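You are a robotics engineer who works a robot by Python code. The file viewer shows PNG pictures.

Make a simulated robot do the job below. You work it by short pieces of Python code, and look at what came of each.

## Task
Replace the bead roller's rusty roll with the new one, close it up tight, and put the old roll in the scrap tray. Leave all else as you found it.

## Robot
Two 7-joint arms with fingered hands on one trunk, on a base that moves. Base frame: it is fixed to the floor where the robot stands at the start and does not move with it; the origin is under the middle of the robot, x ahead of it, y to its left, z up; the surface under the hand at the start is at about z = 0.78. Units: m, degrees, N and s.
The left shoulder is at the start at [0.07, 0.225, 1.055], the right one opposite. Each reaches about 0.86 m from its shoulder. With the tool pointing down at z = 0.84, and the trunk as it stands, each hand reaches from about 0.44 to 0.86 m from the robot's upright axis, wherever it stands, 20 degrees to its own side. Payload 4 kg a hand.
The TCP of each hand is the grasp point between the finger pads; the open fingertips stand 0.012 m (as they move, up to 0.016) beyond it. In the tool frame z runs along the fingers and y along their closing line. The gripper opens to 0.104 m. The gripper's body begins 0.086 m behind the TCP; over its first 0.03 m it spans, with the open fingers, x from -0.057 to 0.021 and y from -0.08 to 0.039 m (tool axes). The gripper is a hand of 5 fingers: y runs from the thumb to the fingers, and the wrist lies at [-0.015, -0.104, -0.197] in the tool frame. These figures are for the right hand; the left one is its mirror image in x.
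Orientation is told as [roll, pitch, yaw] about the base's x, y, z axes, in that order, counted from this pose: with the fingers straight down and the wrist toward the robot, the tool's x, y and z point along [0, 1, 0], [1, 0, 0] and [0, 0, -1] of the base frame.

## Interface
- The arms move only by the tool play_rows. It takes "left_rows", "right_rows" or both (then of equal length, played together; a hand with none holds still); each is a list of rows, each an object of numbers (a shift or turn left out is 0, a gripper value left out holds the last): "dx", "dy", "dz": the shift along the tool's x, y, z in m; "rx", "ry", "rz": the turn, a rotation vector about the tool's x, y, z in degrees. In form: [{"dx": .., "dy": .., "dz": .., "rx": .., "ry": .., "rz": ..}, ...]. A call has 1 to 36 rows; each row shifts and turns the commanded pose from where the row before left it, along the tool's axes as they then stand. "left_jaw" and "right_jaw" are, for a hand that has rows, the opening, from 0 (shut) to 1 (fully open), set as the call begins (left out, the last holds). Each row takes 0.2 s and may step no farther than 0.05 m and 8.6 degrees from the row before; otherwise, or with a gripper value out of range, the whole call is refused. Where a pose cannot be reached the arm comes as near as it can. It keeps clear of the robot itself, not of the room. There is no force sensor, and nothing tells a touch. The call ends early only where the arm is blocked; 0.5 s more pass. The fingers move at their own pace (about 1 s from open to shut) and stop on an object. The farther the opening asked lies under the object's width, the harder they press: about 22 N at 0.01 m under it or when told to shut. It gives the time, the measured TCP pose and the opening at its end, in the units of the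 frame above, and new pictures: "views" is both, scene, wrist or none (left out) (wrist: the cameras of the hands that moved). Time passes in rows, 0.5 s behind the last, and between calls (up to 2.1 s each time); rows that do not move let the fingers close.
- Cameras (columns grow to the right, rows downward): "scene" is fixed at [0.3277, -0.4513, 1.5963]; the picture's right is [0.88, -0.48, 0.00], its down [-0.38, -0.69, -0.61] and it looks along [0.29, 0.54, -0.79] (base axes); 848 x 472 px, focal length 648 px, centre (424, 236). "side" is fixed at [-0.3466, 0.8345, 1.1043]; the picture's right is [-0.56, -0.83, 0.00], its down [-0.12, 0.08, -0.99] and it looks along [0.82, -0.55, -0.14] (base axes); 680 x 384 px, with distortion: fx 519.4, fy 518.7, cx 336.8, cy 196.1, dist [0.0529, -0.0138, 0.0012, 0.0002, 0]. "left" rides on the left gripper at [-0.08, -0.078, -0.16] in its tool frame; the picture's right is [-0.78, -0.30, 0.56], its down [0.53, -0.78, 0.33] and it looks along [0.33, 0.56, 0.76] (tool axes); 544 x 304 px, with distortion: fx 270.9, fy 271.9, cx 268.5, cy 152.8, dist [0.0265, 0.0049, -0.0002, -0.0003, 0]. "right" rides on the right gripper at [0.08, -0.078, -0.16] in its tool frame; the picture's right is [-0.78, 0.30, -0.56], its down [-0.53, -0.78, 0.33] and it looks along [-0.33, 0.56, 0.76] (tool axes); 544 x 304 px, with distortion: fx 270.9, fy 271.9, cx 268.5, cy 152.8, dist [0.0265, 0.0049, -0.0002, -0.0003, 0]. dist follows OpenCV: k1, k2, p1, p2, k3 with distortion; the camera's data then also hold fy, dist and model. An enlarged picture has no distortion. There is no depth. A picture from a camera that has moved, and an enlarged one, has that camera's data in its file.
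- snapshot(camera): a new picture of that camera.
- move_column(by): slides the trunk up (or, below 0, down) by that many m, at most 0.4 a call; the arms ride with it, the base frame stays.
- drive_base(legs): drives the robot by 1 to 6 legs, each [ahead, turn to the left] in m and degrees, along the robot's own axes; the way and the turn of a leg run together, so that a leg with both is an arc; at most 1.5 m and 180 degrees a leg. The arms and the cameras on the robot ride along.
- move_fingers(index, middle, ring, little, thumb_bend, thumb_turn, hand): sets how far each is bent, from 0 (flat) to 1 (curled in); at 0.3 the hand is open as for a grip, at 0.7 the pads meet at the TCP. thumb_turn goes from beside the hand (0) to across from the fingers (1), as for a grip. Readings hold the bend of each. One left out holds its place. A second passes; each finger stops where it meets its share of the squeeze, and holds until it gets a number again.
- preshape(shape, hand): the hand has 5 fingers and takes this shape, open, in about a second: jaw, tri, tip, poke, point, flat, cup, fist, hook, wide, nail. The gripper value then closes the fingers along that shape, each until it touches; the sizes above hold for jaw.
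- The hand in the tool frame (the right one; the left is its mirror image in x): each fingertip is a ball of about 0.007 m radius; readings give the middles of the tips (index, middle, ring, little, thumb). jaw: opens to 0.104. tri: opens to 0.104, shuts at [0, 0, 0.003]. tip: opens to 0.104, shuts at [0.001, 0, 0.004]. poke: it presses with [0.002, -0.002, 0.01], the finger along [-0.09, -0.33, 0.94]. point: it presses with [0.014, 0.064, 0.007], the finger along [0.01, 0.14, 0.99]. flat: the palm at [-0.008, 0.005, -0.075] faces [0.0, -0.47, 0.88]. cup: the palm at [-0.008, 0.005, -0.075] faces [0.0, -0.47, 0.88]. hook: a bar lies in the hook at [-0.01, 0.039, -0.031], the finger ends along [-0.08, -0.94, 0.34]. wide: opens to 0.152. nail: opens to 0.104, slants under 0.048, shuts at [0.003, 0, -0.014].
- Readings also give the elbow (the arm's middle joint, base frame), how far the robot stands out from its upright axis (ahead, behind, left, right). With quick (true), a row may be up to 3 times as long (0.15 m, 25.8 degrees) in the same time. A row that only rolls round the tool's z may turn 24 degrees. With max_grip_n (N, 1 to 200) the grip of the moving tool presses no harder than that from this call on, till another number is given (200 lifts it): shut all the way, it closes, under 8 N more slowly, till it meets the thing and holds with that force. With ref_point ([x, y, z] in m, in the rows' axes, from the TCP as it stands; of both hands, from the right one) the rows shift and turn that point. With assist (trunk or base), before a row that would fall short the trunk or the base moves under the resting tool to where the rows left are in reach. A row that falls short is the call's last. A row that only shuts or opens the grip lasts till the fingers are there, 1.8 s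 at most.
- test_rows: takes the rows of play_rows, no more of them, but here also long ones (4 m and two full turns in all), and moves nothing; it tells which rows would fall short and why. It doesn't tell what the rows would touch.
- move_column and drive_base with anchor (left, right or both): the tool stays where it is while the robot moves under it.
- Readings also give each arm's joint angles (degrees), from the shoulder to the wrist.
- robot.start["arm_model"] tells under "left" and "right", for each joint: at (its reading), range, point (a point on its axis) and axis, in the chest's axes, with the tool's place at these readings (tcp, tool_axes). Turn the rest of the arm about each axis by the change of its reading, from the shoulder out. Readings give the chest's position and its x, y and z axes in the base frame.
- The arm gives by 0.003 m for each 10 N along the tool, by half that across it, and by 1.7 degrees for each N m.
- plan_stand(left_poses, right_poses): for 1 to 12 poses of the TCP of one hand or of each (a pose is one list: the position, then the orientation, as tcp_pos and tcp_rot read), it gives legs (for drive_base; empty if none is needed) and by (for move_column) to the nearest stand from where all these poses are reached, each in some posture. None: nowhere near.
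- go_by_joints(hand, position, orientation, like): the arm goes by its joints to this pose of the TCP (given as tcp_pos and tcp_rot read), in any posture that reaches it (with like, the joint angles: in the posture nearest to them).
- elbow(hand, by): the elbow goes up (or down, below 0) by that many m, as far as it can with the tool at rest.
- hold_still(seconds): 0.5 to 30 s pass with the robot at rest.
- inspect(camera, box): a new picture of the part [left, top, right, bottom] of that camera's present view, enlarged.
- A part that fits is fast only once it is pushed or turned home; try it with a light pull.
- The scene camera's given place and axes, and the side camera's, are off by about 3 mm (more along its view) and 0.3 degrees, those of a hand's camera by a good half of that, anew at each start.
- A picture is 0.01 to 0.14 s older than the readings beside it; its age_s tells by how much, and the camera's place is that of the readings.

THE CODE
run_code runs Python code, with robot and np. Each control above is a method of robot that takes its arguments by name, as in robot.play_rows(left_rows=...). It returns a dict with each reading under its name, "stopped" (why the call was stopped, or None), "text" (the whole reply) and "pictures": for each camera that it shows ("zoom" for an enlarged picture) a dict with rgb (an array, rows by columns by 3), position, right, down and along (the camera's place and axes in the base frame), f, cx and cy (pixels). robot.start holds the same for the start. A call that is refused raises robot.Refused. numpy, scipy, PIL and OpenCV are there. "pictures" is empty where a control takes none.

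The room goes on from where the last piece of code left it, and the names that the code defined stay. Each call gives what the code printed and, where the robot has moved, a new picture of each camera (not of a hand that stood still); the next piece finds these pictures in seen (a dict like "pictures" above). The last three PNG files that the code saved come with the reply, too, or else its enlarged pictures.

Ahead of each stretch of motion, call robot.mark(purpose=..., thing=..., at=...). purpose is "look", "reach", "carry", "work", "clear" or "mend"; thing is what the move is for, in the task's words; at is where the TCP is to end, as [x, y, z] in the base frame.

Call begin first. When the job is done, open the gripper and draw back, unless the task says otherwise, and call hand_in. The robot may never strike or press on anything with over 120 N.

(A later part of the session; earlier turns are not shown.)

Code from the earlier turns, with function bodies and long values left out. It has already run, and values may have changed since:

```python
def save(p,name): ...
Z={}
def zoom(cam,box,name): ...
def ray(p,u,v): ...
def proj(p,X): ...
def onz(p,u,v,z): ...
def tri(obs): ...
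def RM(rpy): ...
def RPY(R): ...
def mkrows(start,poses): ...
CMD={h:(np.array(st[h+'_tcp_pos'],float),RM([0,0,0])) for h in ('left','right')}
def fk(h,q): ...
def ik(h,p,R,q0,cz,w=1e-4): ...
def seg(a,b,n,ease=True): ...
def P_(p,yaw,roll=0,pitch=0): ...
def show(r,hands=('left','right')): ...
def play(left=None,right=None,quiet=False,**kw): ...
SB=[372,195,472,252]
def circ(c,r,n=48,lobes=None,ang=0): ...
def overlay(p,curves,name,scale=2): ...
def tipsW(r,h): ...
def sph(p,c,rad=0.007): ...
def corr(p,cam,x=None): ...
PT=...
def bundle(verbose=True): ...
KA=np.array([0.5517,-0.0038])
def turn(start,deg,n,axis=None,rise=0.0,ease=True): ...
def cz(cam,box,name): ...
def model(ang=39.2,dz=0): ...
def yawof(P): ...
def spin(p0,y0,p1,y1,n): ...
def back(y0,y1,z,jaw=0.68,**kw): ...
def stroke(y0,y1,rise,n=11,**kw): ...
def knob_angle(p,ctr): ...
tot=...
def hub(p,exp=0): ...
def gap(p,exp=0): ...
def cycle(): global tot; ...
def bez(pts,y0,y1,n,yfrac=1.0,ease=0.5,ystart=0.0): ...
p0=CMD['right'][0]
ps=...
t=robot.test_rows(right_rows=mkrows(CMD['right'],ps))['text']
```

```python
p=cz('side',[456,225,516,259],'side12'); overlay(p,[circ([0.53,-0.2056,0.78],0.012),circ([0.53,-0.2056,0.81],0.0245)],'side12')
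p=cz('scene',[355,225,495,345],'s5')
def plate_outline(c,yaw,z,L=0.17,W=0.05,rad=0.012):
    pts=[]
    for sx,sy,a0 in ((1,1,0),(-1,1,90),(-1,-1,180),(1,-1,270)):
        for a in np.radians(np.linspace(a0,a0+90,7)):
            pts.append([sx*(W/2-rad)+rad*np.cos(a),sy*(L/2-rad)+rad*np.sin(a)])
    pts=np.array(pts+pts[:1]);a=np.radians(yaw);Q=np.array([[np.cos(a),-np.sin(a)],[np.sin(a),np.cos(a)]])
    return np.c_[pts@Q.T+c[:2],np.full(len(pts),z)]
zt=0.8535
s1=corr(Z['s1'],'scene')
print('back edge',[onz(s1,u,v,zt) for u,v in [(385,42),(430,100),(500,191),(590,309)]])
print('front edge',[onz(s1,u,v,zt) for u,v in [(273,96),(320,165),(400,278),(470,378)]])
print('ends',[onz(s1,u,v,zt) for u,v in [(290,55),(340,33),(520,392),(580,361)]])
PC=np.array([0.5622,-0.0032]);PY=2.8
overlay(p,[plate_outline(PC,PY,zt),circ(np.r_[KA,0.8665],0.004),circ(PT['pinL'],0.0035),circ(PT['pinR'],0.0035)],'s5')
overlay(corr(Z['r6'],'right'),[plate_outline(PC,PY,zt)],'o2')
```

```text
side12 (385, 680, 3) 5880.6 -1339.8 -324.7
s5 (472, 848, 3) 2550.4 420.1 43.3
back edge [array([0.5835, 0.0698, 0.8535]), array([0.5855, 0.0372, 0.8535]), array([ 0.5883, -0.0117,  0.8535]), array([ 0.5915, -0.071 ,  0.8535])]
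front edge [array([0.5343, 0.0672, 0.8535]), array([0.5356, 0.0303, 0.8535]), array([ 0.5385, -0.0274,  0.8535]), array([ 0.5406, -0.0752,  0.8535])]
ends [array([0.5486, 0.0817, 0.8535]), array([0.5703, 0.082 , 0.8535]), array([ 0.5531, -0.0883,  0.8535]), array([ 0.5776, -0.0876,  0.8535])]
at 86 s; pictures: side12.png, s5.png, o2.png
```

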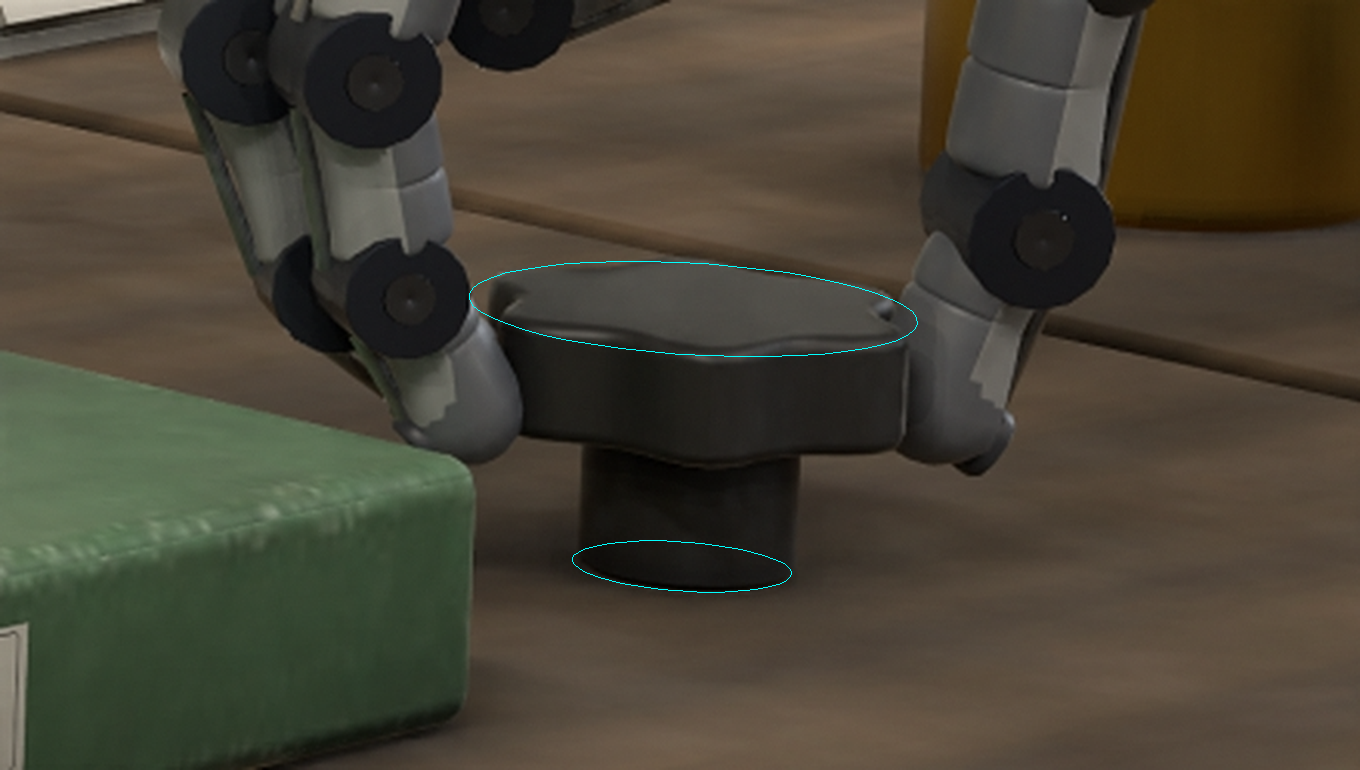

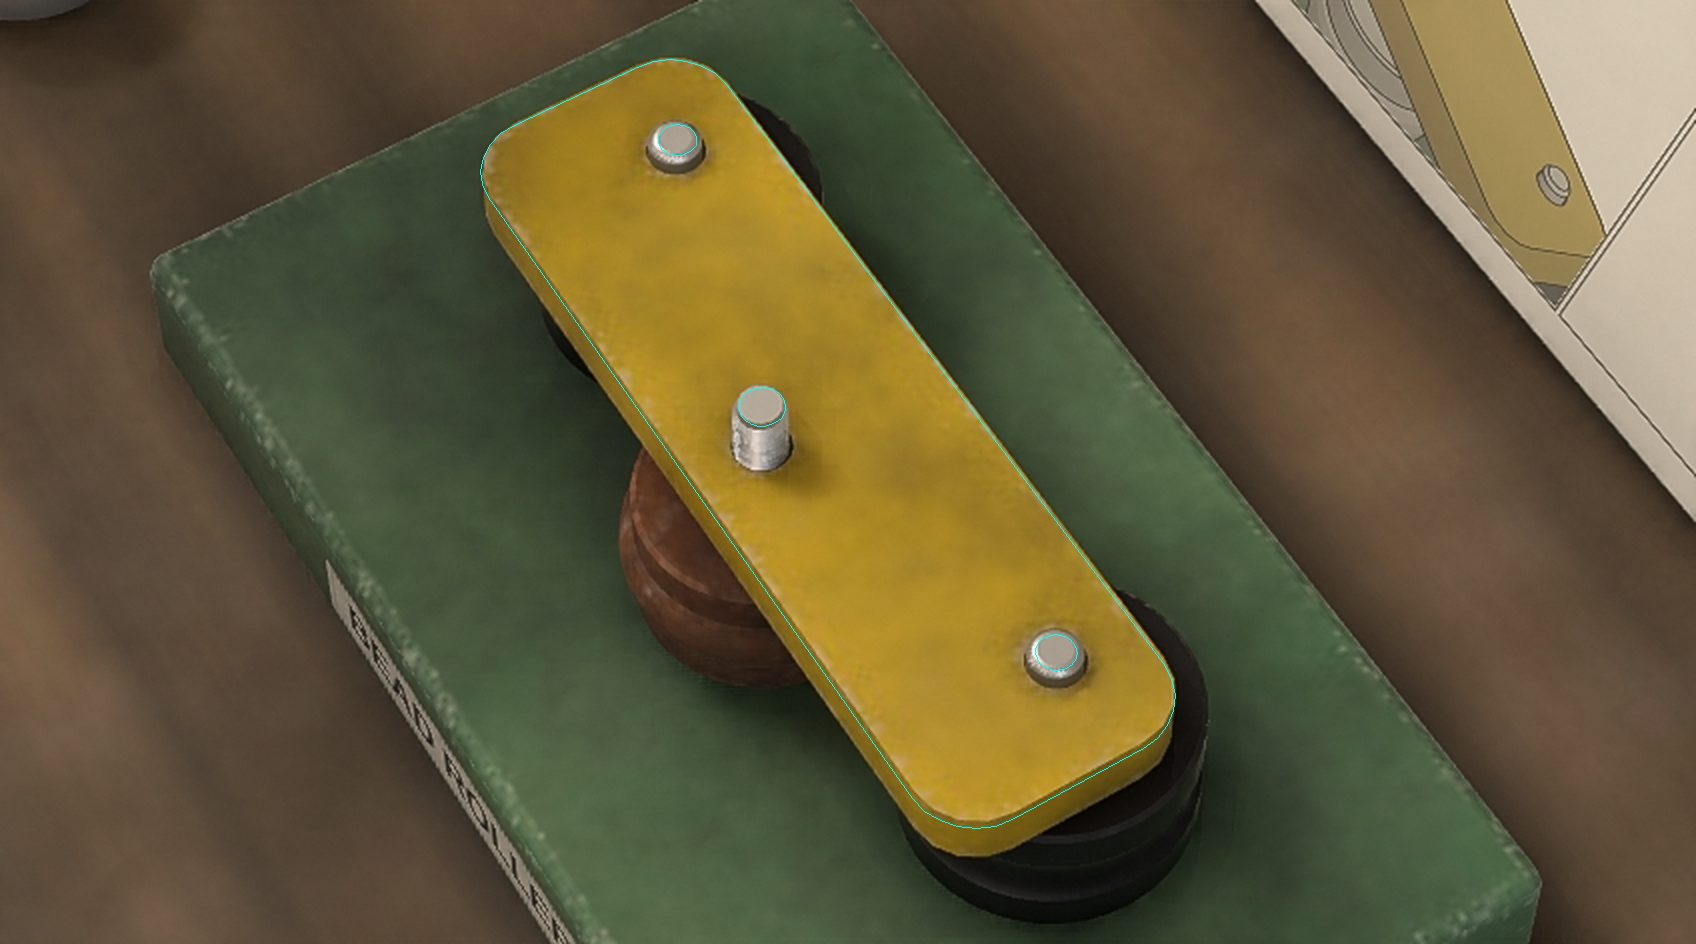

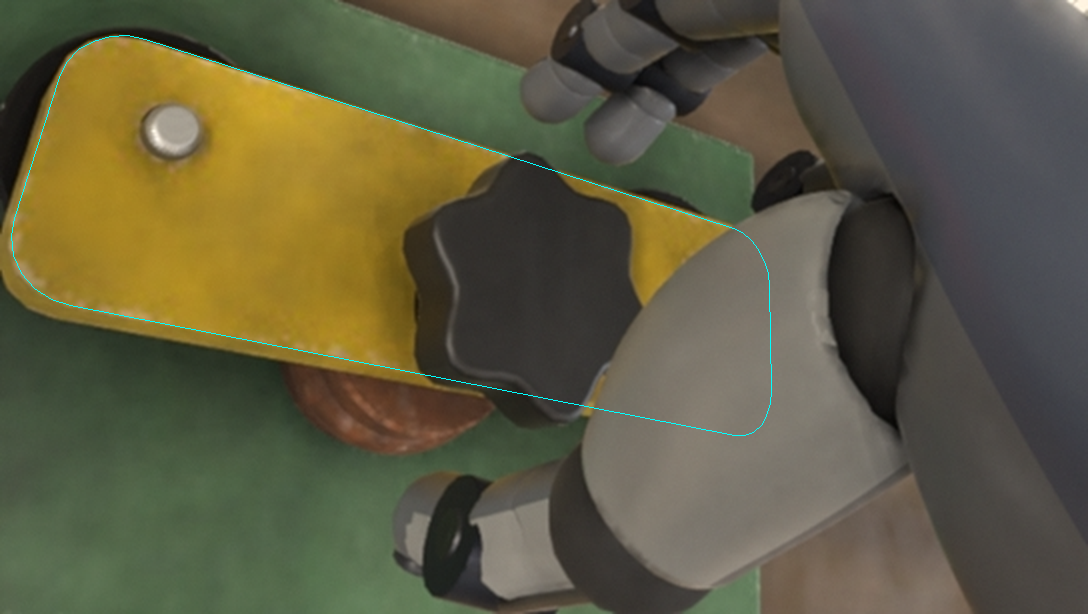

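```python
robot.mark(purpose='clear',thing='star knob',at=[0.53,-0.205,0.84])
p0=CMD['right'][0]
r=play(right=[CMD['right']]+[P_(p0+[0,0,dz],50) for dz in (0.008,0.022,0.038)],right_jaw=0.68,quiet=True)
PC=np.array([0.5624,-0.0028])
robot.mark(purpose='reach',thing='top plate of the bead roller',at=[0.5624,-0.0028,0.852])
ps=bez([CMD['right'][0],[0.53,-0.2,0.93],[0.5624,-0.02,0.94],[0.5624,0.0,0.90],np.r_[PC,0.868]],50,PY,11,0.8)+seg(P_(np.r_[PC,0.868],PY),P_(np.r_[PC,0.8525],PY),3)
r=play(right=ps)
T=tipsW(r,'right');print(T)
p=cz('side',[392,208,452,242],'side13')
p=cz('right',[150,110,350,300],'r11'); overlay(p,[plate_outline(PC,PY,zt)]+[sph(p,T[i]) for i in (0,1,4)],'r11')
```

```text
t 91.5 stopped None
right [0.5634, -0.0032, 0.8508] [-0.1, 0.2, 3.2] open 0.0703 err mm [ 1.  -0.4 -1.7] q [80.8, 20.2, -96.8, 98.0, 42.9, -74.8, 83.8] elb [0.3852, -0.322, 1.0958]
   tips [[0.0075, 0.0418, 0.0034], [-0.0092, 0.0413, 0.0044], [-0.0249, -0.0073, -0.0553], [-0.036, -0.0086, -0.0615], [-0.0001, -0.0422, 0.003]] [0.43, 0.43, 0.95, 0.96, 0.43, 0.99]
[[ 0.6047  0.0066  0.8472]
 [ 0.6051 -0.0101  0.8463]
 [ 0.5577 -0.0284  0.9062]
 [ 0.557  -0.0395  0.9124]
 [ 0.5213 -0.0057  0.8479]]
side13 (385, 680, 3) 5880.6 -622.4 -134.6
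r11 (307, 544, 3) 442.5 301.7 69.5
at 91 s; pictures: scene, right, side, side13.png, r11.png
```

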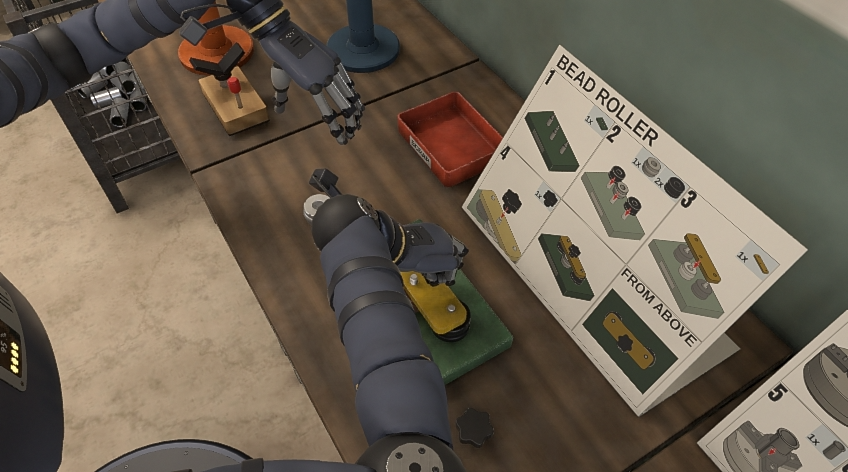

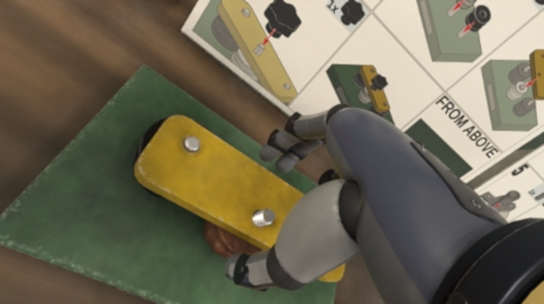

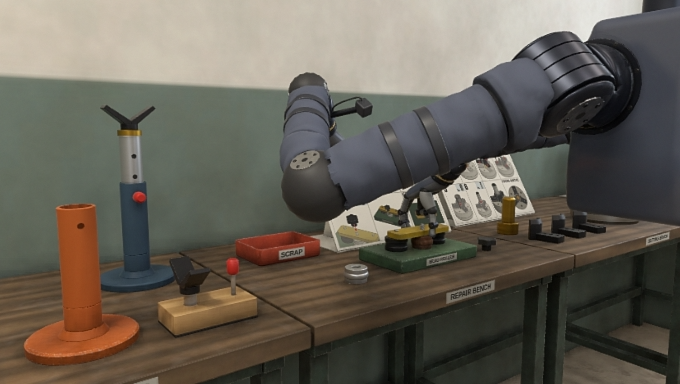

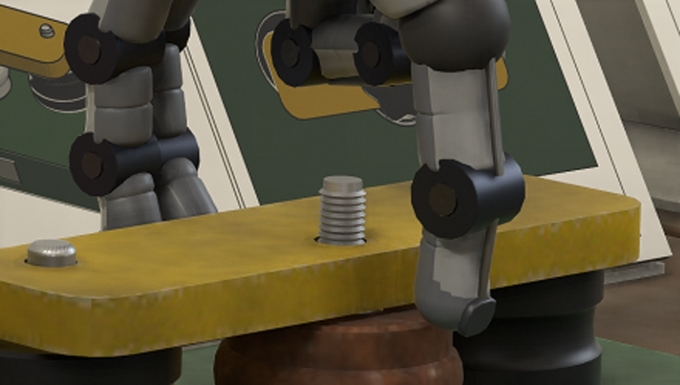

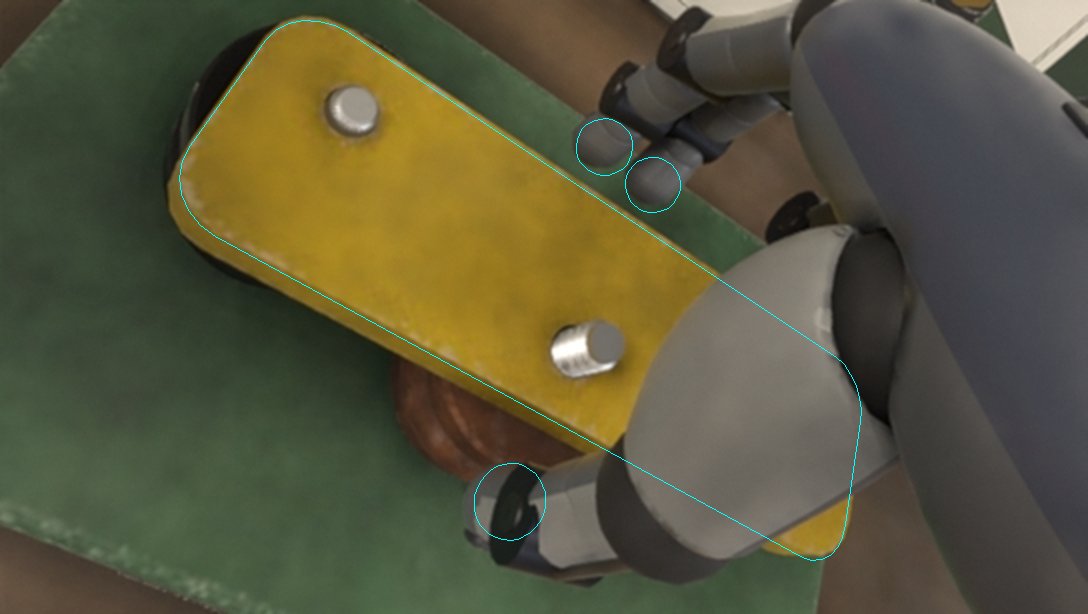

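```python
r=play(right=[P_(np.r_[PC,0.8535],PY)]*4,right_jaw=0.0)
GR=r; PG=CMD['right']
RB=[110,100,360,304]
pg=cz('right',RB,'rp0'); overlay(pg,[plate_outline(PC,PY,zt)],'rp0o')
p=cz('side',SB,'sidep0')
p=cz('left',[265,0,385,110],'lp0')
```

```text
t 92.7 stopped None
right [0.5627, -0.0047, 0.8517] [-0.1, 0.2, 3.2] open 0.0482 err mm [ 0.3 -1.9 -1.8] q [80.9, 20.2, -96.7, 97.9, 42.9, -74.8, 83.8] elb [0.3852, -0.322, 1.0958]
   tips [[0.0088, 0.0303, 0.0037], [-0.009, 0.0299, 0.0038], [-0.0249, -0.0073, -0.0553], [-0.036, -0.0086, -0.0615], [-0.0007, -0.0326, 0.0033]] [0.52, 0.52, 0.95, 0.96, 0.51, 1.0]
rp0 (307, 544, 3) 412.2 321.9 79.8
sidep0 (385, 680, 3) 3506.3 -233.3 7.7
lp0 (307, 544, 3) 766.9 112.8 427.0
at 93 s; pictures: scene, right, side, rp0o.png, sidep0.png, lp0.png
```

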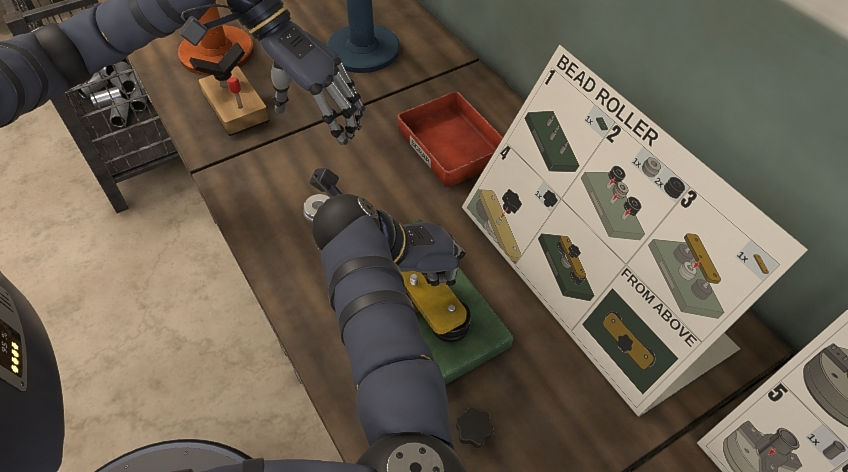

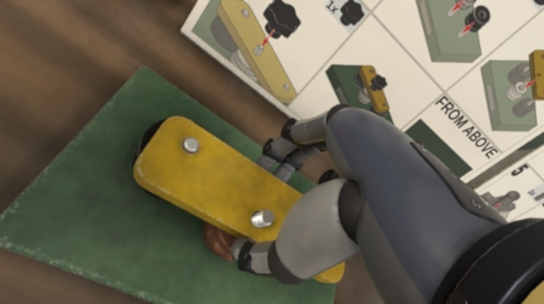

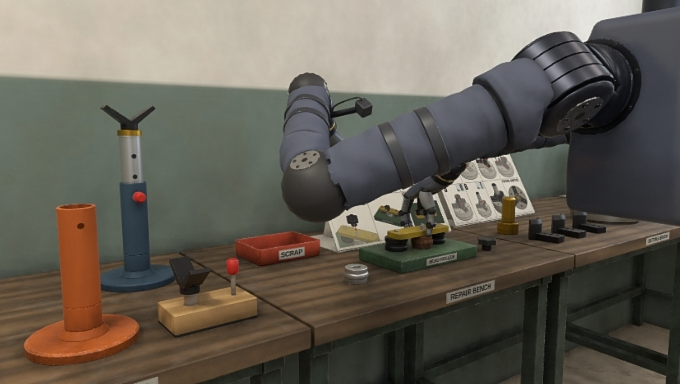

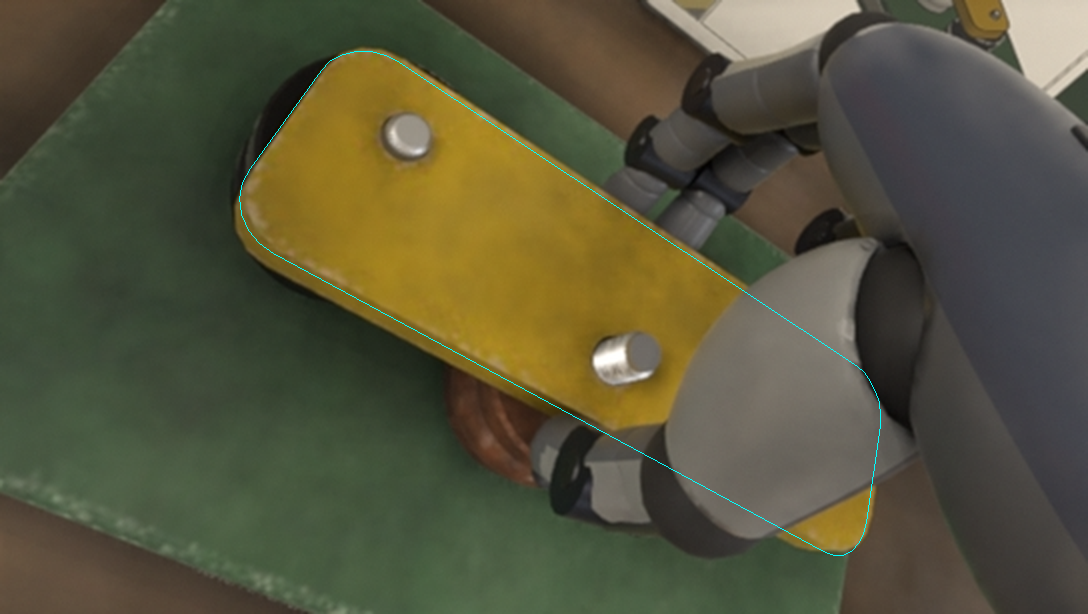

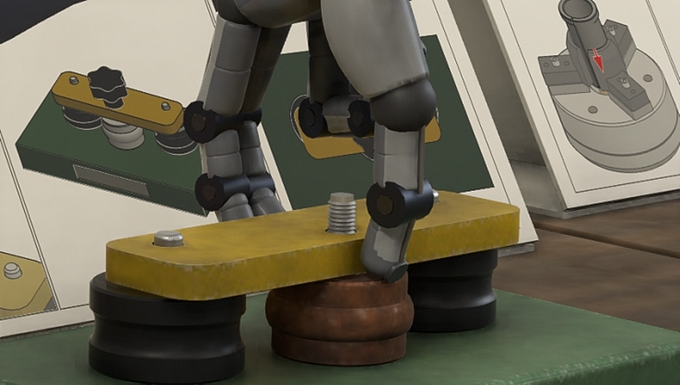

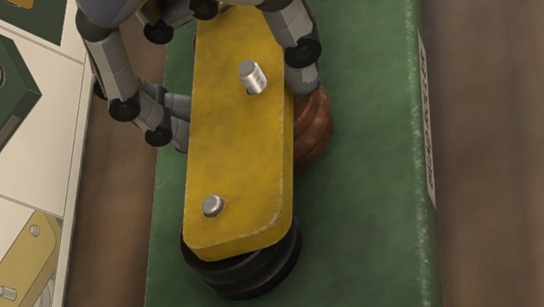

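```python
robot.mark(purpose='carry',thing='top plate, lifted off its pins and held aside',at=[0.55,-0.20,0.93])
r=play(right=seg(CMD['right'],P_(np.r_[PC,0.8535+0.034],PY),8))
UP=r
p=cz('right',RB,'rp1'); overlay(p,[plate_outline(PC,PY,zt+0.034)],'rp1o')
p=cz('side',SB,'sidep1'); overlay(p,[plate_outline(PC,PY,zt+0.034)],'sidep1o')
p=cz('left',[255,0,385,110],'lp1'); overlay(p,[plate_outline(PC,PY,zt+0.034)],'lp1o')
```

```text
t 94.7 stopped None
right [0.5622, -0.0041, 0.8858] [-0.1, 0.3, 3.2] open 0.0396 err mm [-0.2 -1.3 -1.7] q [84.6, 20.8, -95.1, 100.0, 47.0, -77.3, 82.9] elb [0.3838, -0.3218, 1.1158]
   tips [[0.008, 0.0279, 0.004], [-0.0099, 0.0283, 0.0035], [-0.0252, -0.0053, -0.0654], [-0.0376, -0.0055, -0.0707], [-0.0002, -0.0303, 0.0032]] [0.54, 0.54, 1.0, 1.0, 0.55, 1.0]
rp1 (307, 544, 3) 412.2 321.9 79.8
sidep1 (385, 680, 3) 3506.3 -233.3 7.7
lp1 (307, 544, 3) 766.9 126.9 427.0
at 95 s; pictures: scene, right, side, sidep1o.png, lp1.png, lp1o.png
```

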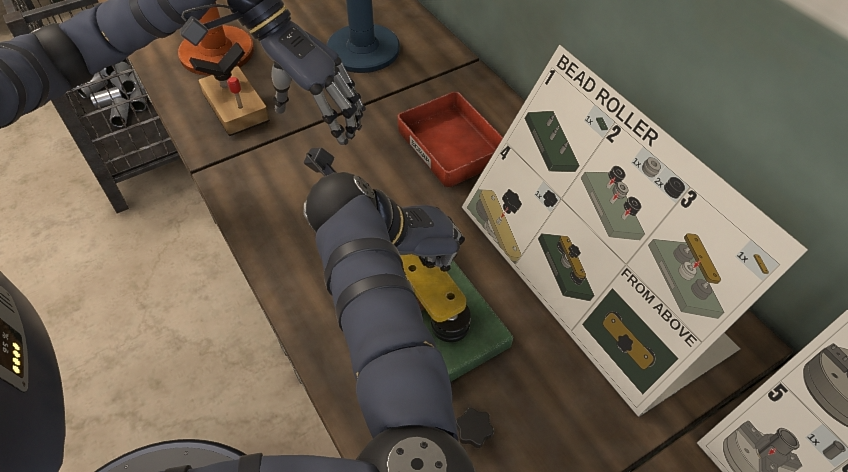

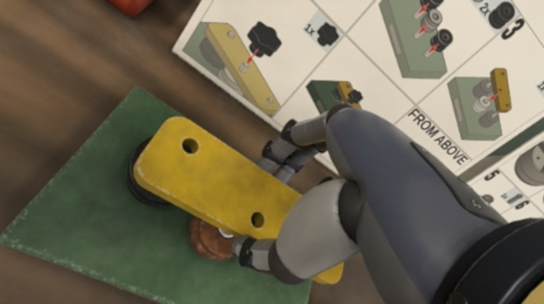

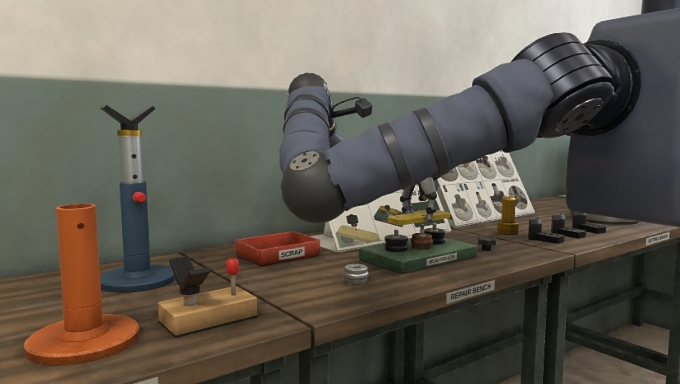

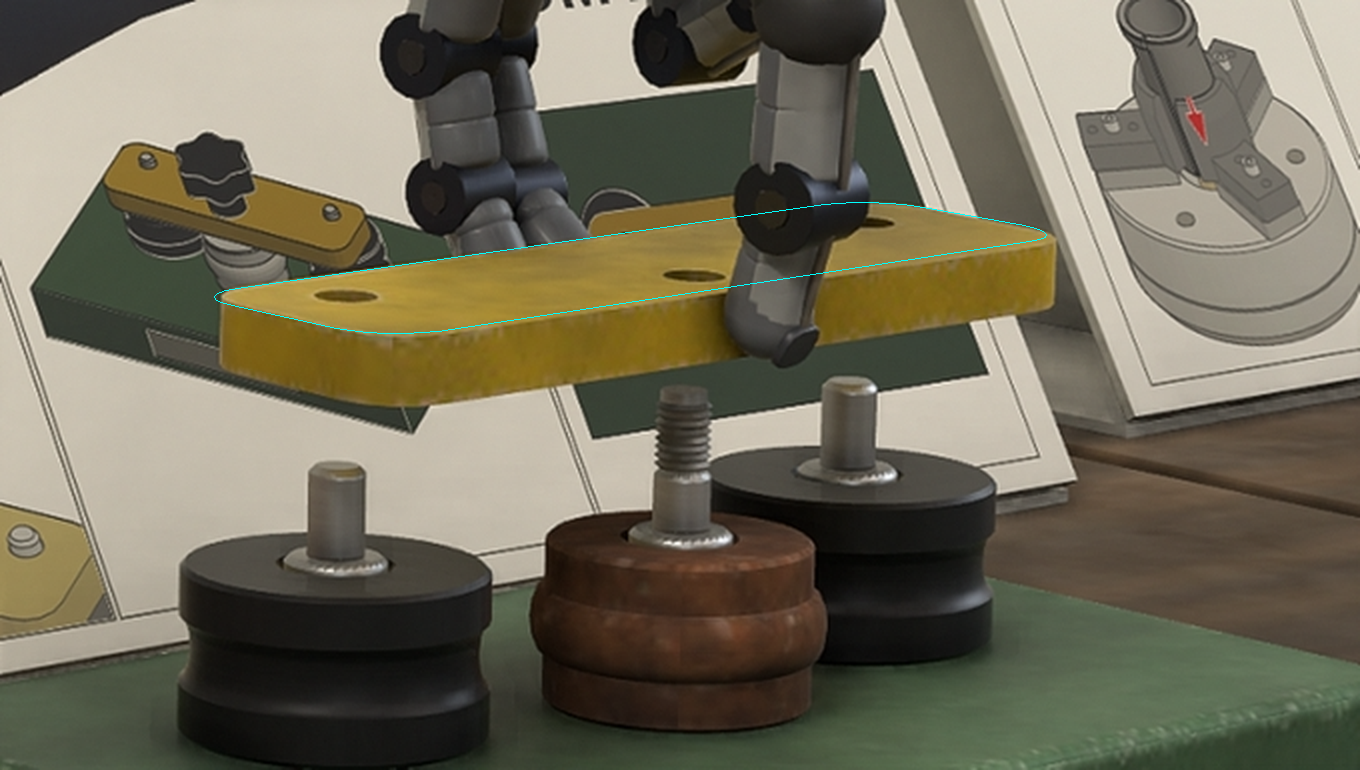

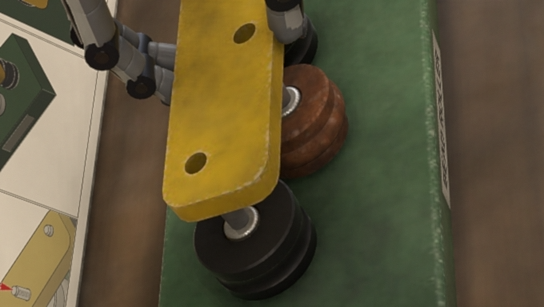

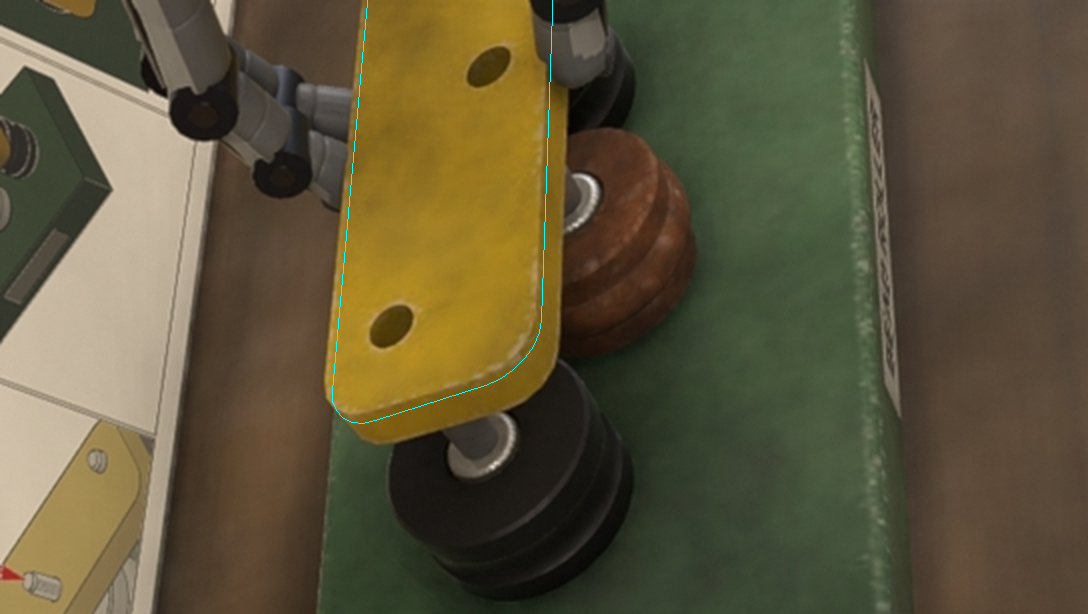

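```python
robot.mark(purpose='reach',thing='rusty roll (plate held aside in the right hand)',at=[0.5517,-0.0038,0.828])
Rr=bez([CMD['right'][0],np.r_[PC,0.915],[0.56,-0.1,0.915],[0.555,-0.27,0.915]],PY,PY,12)
L=[CMD['left']]*2+bez([CMD['left'][0],[0.54,0.08,0.96],np.r_[KA,0.95],np.r_[KA,0.885]],-60,0,13,0.85)
Rr=Rr+[Rr[-1]]*(len(L)-len(Rr))
print(robot.test_rows(left_rows=mkrows(CMD['left'],L),right_rows=mkrows(CMD['right'],Rr))['text'])
for (a,A),(b,B) in zip(L,Rr):
    print((a+A@[-0.08,-0.078,-0.16]).round(3),(b+B@[0.08,-0.078,-0.16]).round(3),a.round(3))
tr=[onz(corr(Z['s3'],'scene'),u,v,0.82) for u,v in [(210,143),(447,44),(413,380),(610,293)]];print(tr)
print(tri([(corr(Z['s3'],'scene'),212,143),(corr(Z['c3'],'side'),222,214)]),tri([(corr(Z['s3'],'scene'),447,46),(corr(Z['c3'],'side'),66,154)]))
for x,yaw in ((0.755,0),(0.755,-15)):
    print(robot.test_rows(left_rows=mkrows(CMD['left'],[P_([x,0.262,0.89],yaw),P_([x,0.262,0.801],yaw)]))['text'])
```

```text
every row is in reach
left fingertips at the last pose, as now bent (base frame): [[0.61, -0.011, 0.882], [0.611, 0.006, 0.881], [0.612, 0.023, 0.885], [0.609, 0.038, 0.904], [0.493, -0.005, 0.883]]
right fingertips at the last pose, as now bent (base frame): [[0.582, -0.261, 0.91], [0.583, -0.277, 0.91], [0.551, -0.295, 0.979], [0.551, -0.307, 0.985], [0.524, -0.271, 0.911]]
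[0.412 0.278 1.12 ] [0.48  0.066 1.059] [0.52 0.25 0.96]
[0.412 0.278 1.12 ] [0.48  0.049 1.065] [0.52 0.25 0.96]
[0.411 0.256 1.12 ] [0.479 0.027 1.069] [0.522 0.237 0.96 ]
[0.412 0.229 1.12 ] [0.479 0.001 1.072] [0.524 0.22  0.96 ]
[0.414 0.198 1.12 ] [ 0.478 -0.027  1.073] [0.526 0.199 0.96 ]
[0.418 0.162 1.119] [ 0.477 -0.056  1.074] [0.529 0.175 0.959]
[0.423 0.124 1.118] [ 0.476 -0.085  1.075] [0.532 0.148 0.958]
[0.43  0.085 1.116] [ 0.476 -0.113  1.075] [0.536 0.12  0.956]
[0.438 0.045 1.113] [ 0.475 -0.139  1.075] [0.539 0.092 0.953]
[0.447 0.008 1.108] [ 0.474 -0.162  1.075] [0.543 0.065 0.948]
[ 0.456 -0.027  1.101] [ 0.474 -0.18   1.075] [0.546 0.039 0.941]
[ 0.465 -0.055  1.089] [ 0.473 -0.194  1.075] [0.549 0.018 0.929]
[ 0.472 -0.076  1.074] [ 0.473 -0.194  1.075] [0.551 0.004 0.914]
[ 0.474 -0.083  1.058] [ 0.473 -0.194  1.075] [ 0.552 -0.003  0.898]
[ 0.474 -0.084  1.045] [ 0.473 -0.194  1.075] [ 0.552 -0.004  0.885]
[array([0.7035, 0.345 , 0.82  ]), array([0.8265, 0.3527, 0.82  ]), array([0.7107, 0.1808, 0.82  ]), array([0.8062, 0.1846, 0.82  ])]
(array([0.7038, 0.3436, 0.8207]), [0.2, 0.2]) (array([0.8264, 0.3523, 0.8201]), [0.7, 0.7])
every row is in reach
left fingertips at the last pose, as now bent (base frame): [[0.813, 0.255, 0.799], [0.814, 0.272, 0.798], [0.815, 0.289, 0.802], [0.812, 0.304, 0.821], [0.696, 0.261, 0.8]]
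every row is in reach
left fingertips at the last pose, as now bent (base frame): [[0.809, 0.24, 0.799], [0.815, 0.256, 0.798], [0.82, 0.272, 0.802], [0.821, 0.288, 0.821], [0.698, 0.276, 0.8]]
at 95 s; pictures: scene, side
```

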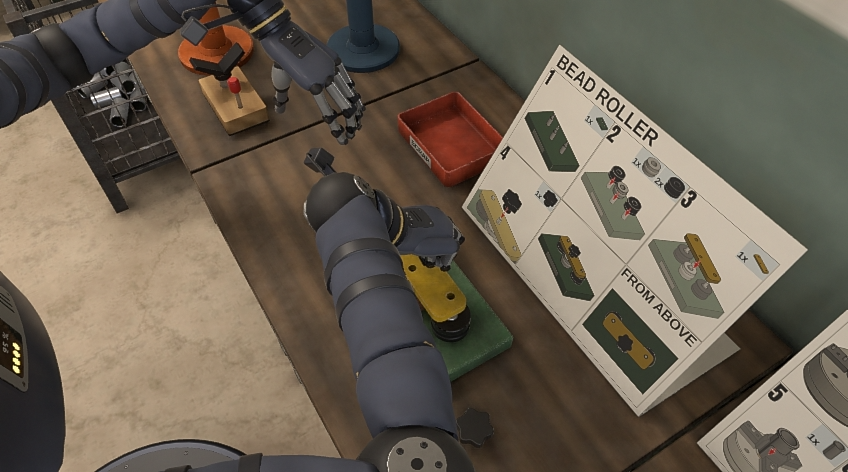

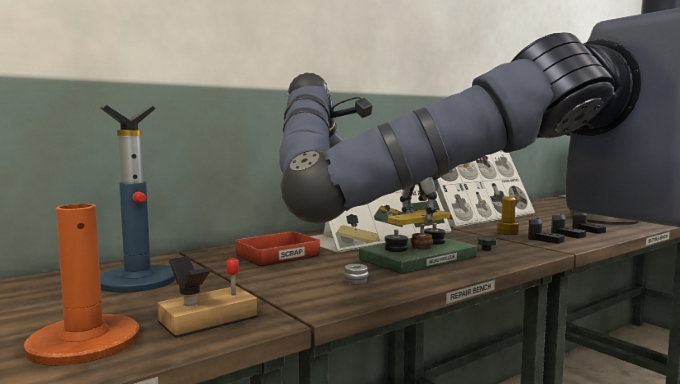

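```python
r=robot.preshape(shape='tri',hand='left')
Rr=bez([CMD['right'][0],np.r_[PC,0.915],[0.56,-0.1,0.915],[0.555,-0.285,0.915]],PY,PY,12)
L=[CMD['left']]*2+bez([CMD['left'][0],[0.54,0.07,0.96],np.r_[KA,0.96],np.r_[KA,0.91],np.r_[KA,0.865]],-60,0,13,0.8,ease=0.35)
L+=seg(L[-1],P_(np.r_[KA,0.8285],0),4)
r=play(left=L,right=Rr,left_jaw=0.7)
T=tipsW(r,'left');print(T)
def rollm(c,z0): return [circ(np.r_[c,z0+0.03],0.0225),circ(np.r_[c,z0+0.03],0.0102),circ(np.r_[c,z0],0.0235)]
LB=[190,130,350,300]
p=cz('left',LB,'lr0'); overlay(p,rollm(KA,0.81)+[sph(p,T[i]) for i in (0,1,4)]+[circ(np.r_[KA,0.8665],0.004)],'lr0o')
SB2=[385,208,465,253]
p=cz('side',SB2,'sider0')
```

```text
t 100.5 stopped None
left [0.5538, -0.0036, 0.8305] [-0.1, 0.3, -0.1] open 0.0725 err mm [2.1 0.2 2. ] q [49.8, 13.7, -63.0, 98.0, 17.8, -91.6, 63.0] elb [0.3241, 0.2846, 0.948]
   tips [[-0.0089, 0.0435, 0.0042], [0.0097, 0.0424, 0.005], [0.0254, -0.0067, -0.056], [0.0356, -0.0086, -0.0617], [0.0, -0.0436, 0.003]] [0.42, 0.42, 0.95, 0.96, 0.43, 0.99]
right [0.5532, -0.2837, 0.916] [0.0, 0.1, 2.7] open 0.0396 err mm [-1.8  1.3  1. ] q [88.1, 65.4, -94.6, 112.4, 57.7, -59.8, 53.9] elb [0.2253, -0.517, 1.1465]
   tips [[0.008, 0.0279, 0.004], [-0.0081, 0.0277, 0.0037], [-0.0252, -0.0053, -0.0654], [-0.0376, -0.0055, -0.0707], [-0.0002, -0.0303, 0.0032]] [0.54, 0.54, 1.0, 1.0, 0.55, 1.0]
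[[ 0.5973 -0.0126  0.8261]
 [ 0.5962  0.006   0.8253]
 [ 0.5474  0.0219  0.8865]
 [ 0.5456  0.0321  0.8922]
 [ 0.5102 -0.0035  0.8277]]
lr0 (307, 544, 3) 494.6 269.2 41.3
sider0 (385, 680, 3) 4435.6 -411.5 -101.1
at 100 s; pictures: scene, right, left, side, lr0.png, lr0o.png, sider0.png
```

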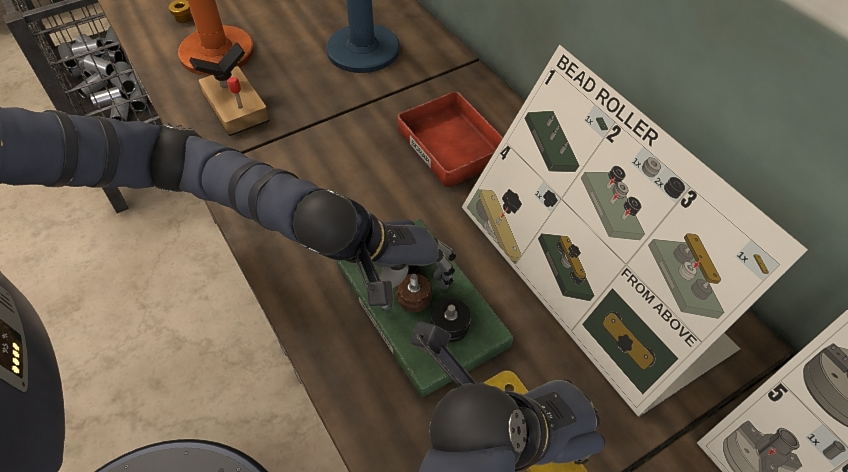

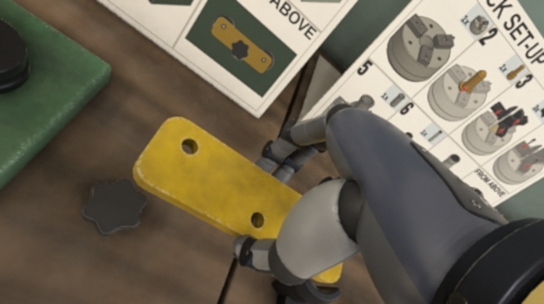

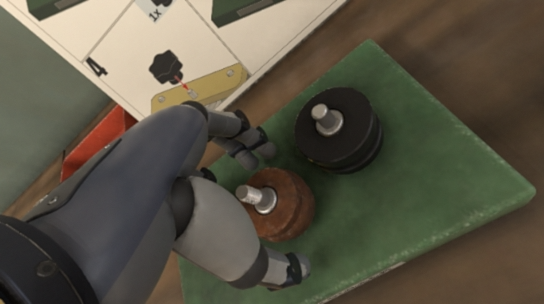

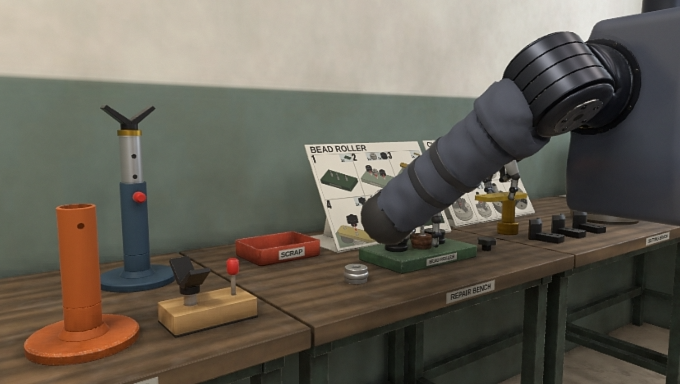

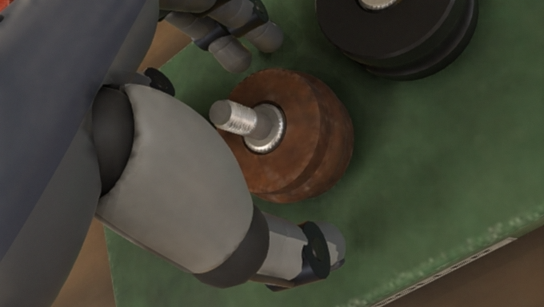

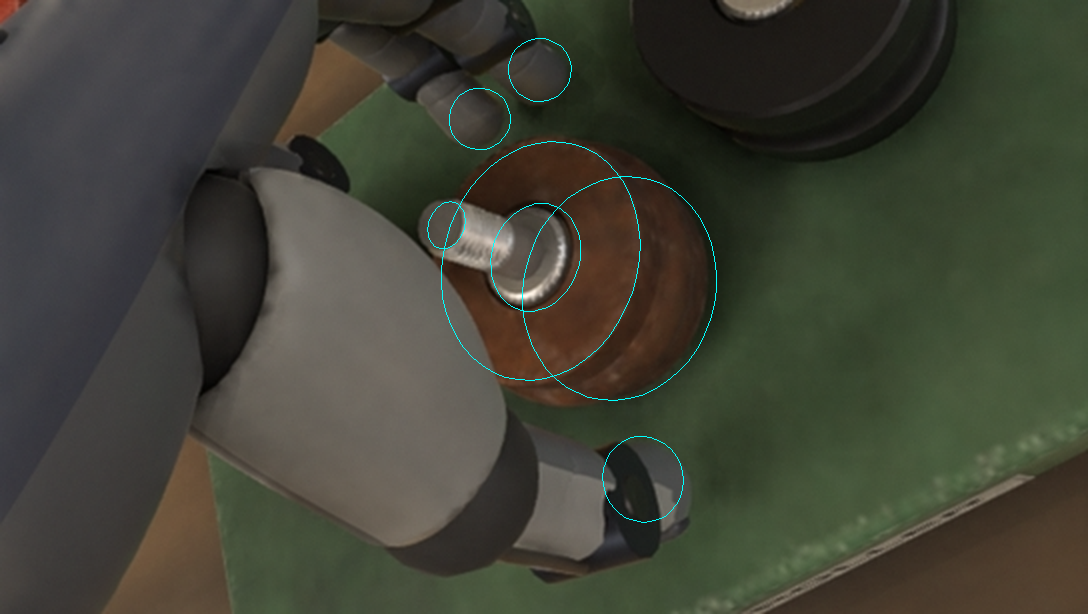

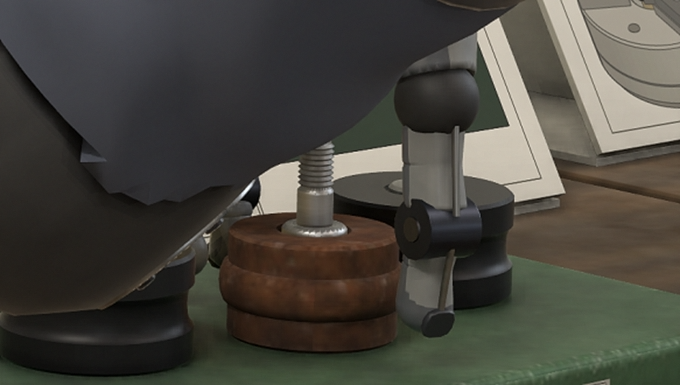

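```python
CMD['left']=(CMD['left'][0]+[0.0018,0,0.0018],CMD['left'][1])
r=play(left=[P_(np.r_[KA,0.8285],0)]*5,left_jaw=0.0)
GL=r
p=cz('left',LB,'lr1')
robot.mark(purpose='carry',thing='rusty roll, to the scrap tray',at=[0.762,0.265,0.802])
r=play(left=seg(CMD['left'],P_(np.r_[KA,0.90],0),9))
p=cz('left',LB,'lr2'); overlay(p,rollm(KA,0.81+0.0715)+[circ(np.r_[KA,0.8665],0.004)],'lr2o')
p=cz('side',[385,195,465,253],'sider1')
```

```text
t 101.9 stopped None
left [0.5502, -0.0027, 0.8276] [-0.1, 0.3, 0.0] open 0.046 err mm [-1.5  1.1 -0.9] q [49.5, 13.7, -63.1, 98.2, 17.5, -91.6, 63.1] elb [0.3215, 0.2853, 0.9456]
   tips [[-0.0095, 0.0299, 0.004], [0.0084, 0.0294, 0.004], [0.0254, -0.0067, -0.056], [0.036, -0.0085, -0.0621], [0.0005, -0.0308, 0.0029]] [0.52, 0.52, 0.96, 0.97, 0.52, 1.0]
lr1 (307, 544, 3) 494.6 269.2 41.3
t 104.1 stopped None
left [0.5485, -0.0035, 0.8995] [-0.1, 0.4, -0.1] open 0.0395 err mm [-3.2  0.3 -0.5] q [55.5, 12.5, -59.2, 102.1, 22.8, -100.4, 61.7] elb [0.3423, 0.2787, 0.9721]
   tips [[-0.0092, 0.0275, 0.0044], [0.0088, 0.0284, 0.0038], [0.0248, -0.0046, -0.0658], [0.0371, -0.0047, -0.0712], [0.0011, -0.0291, 0.0025]] [0.53, 0.54, 1.0, 1.0, 0.55, 1.0]
lr2 (307, 544, 3) 494.6 269.2 41.3
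sider1 (385, 680, 3) 3446.9 -244.0 7.5
at 104 s; pictures: scene, left, side, lr2.png, lr2o.png, sider1.png
```

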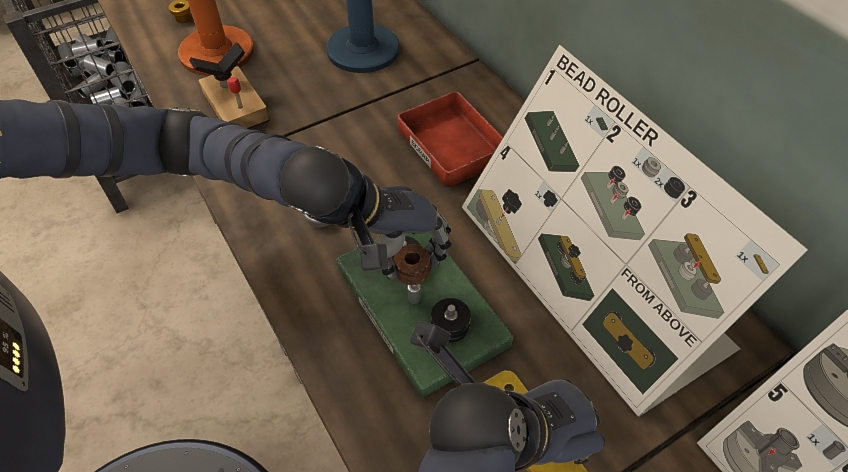

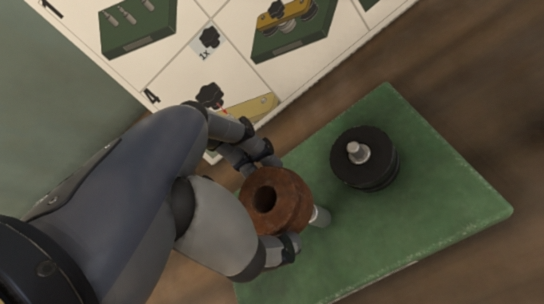

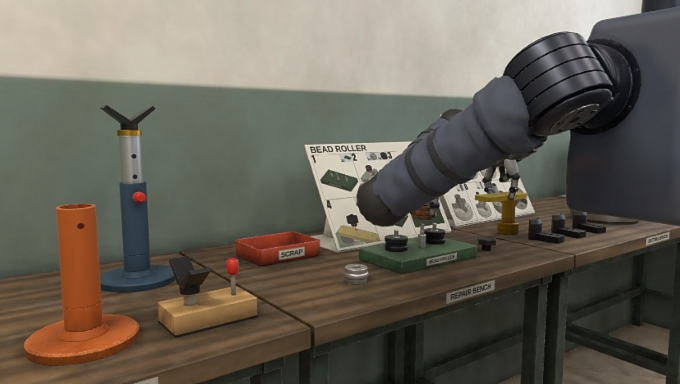

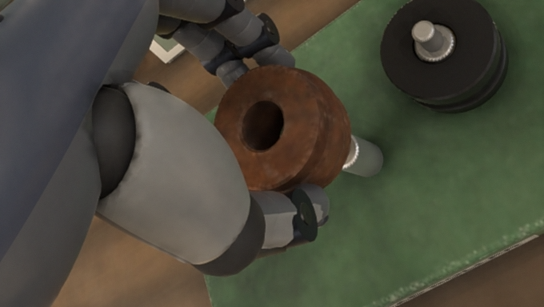

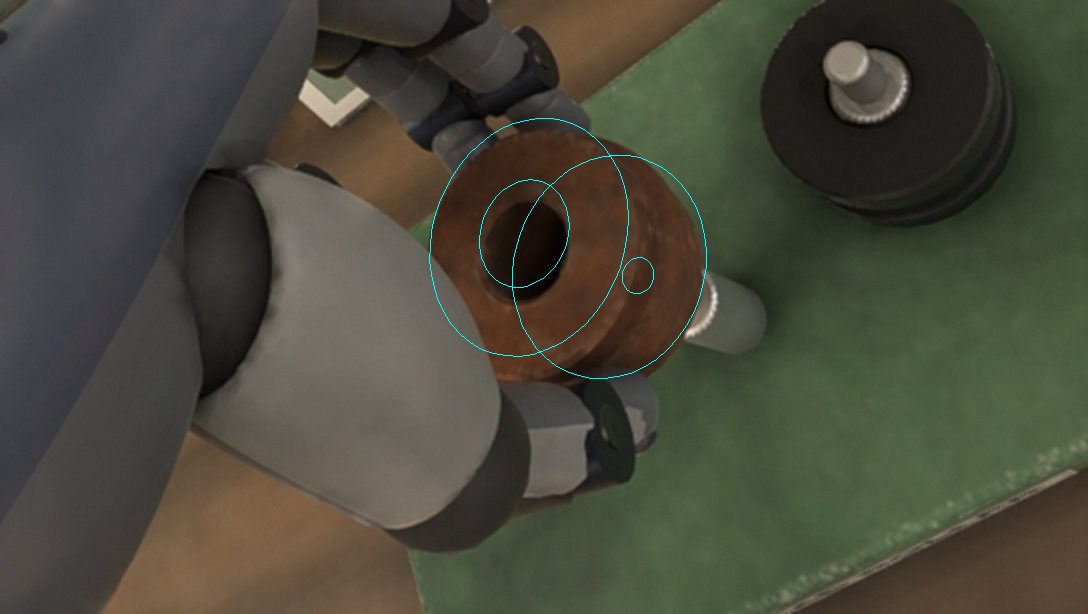

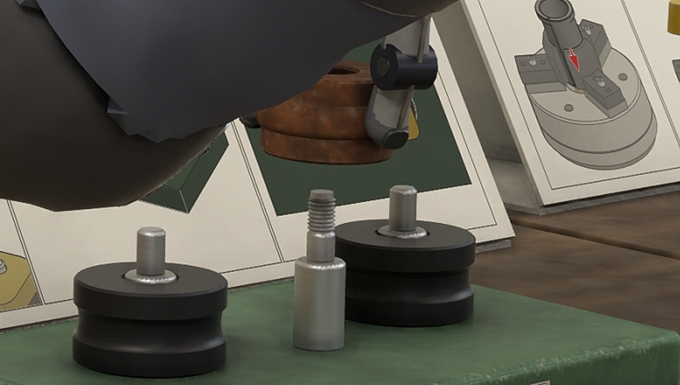

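```python
TR=np.array([0.766,0.268])
L=bez([CMD['left'][0],[0.56,0.16,0.92],[0.64,0.28,0.91],np.r_[TR,0.91],np.r_[TR,0.87],np.r_[TR,0.82]],0,0,15)
L+=seg(L[-1],P_(np.r_[TR,0.8015],0),3)
print(np.array([q for q,_ in L]))
t=robot.test_rows(left_rows=mkrows(CMD['left'],L))['text'];print(t)
if 'every row' in t:
    r=play(left=L)
    p=cz('left',[150,100,400,304],'lr3')
    p=cz('scene',[385,80,515,195],'s6')
```

```text
[[0.5528 0.0127 0.9019]
 [0.5552 0.0338 0.9041]
 [0.5595 0.0589 0.9063]
 [0.5666 0.0873 0.9083]
 [0.5771 0.118  0.9099]
 [0.592  0.1496 0.9108]
 [0.6115 0.1802 0.9108]
 [0.6356 0.208  0.9094]
 [0.6632 0.2313 0.9064]
 [0.6928 0.2489 0.9011]
 [0.7217 0.2606 0.8922]
 [0.7466 0.2665 0.8779]
 [0.7614 0.268  0.8575]
 [0.7656 0.268  0.8367]
 [0.766  0.268  0.82  ]
 [0.766  0.268  0.8146]
 [0.766  0.268  0.8069]
 [0.766  0.268  0.8015]]
every row is in reach
left fingertips at the last pose, as now bent (base frame): [[0.792, 0.258, 0.796], [0.792, 0.276, 0.796], [0.76, 0.292, 0.866], [0.759, 0.304, 0.871], [0.735, 0.267, 0.797]]
t 108.1 stopped None
left [0.7649, 0.267, 0.8036] [-0.1, 0.2, 0.0] open 0.0391 err mm [-1.1 -1.   2.1] q [61.6, 20.3, -45.7, 41.7, 40.2, -53.6, 13.4] elb [0.3542, 0.3262, 1.0158]
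   tips [[-0.0092, 0.0275, 0.0044], [0.0088, 0.0284, 0.0038], [0.0248, -0.0046, -0.0658], [0.0371, -0.0047, -0.0712], [0.0, -0.0296, 0.0031]] [0.54, 0.54, 1.0, 1.0, 0.55, 1.0]
lr3 (307, 544, 3) 412.1 262.1 79.7
s6 (472, 848, 3) 2661.3 317.3 640.3
at 108 s; pictures: scene, left, side, lr3.png, s6.png
```

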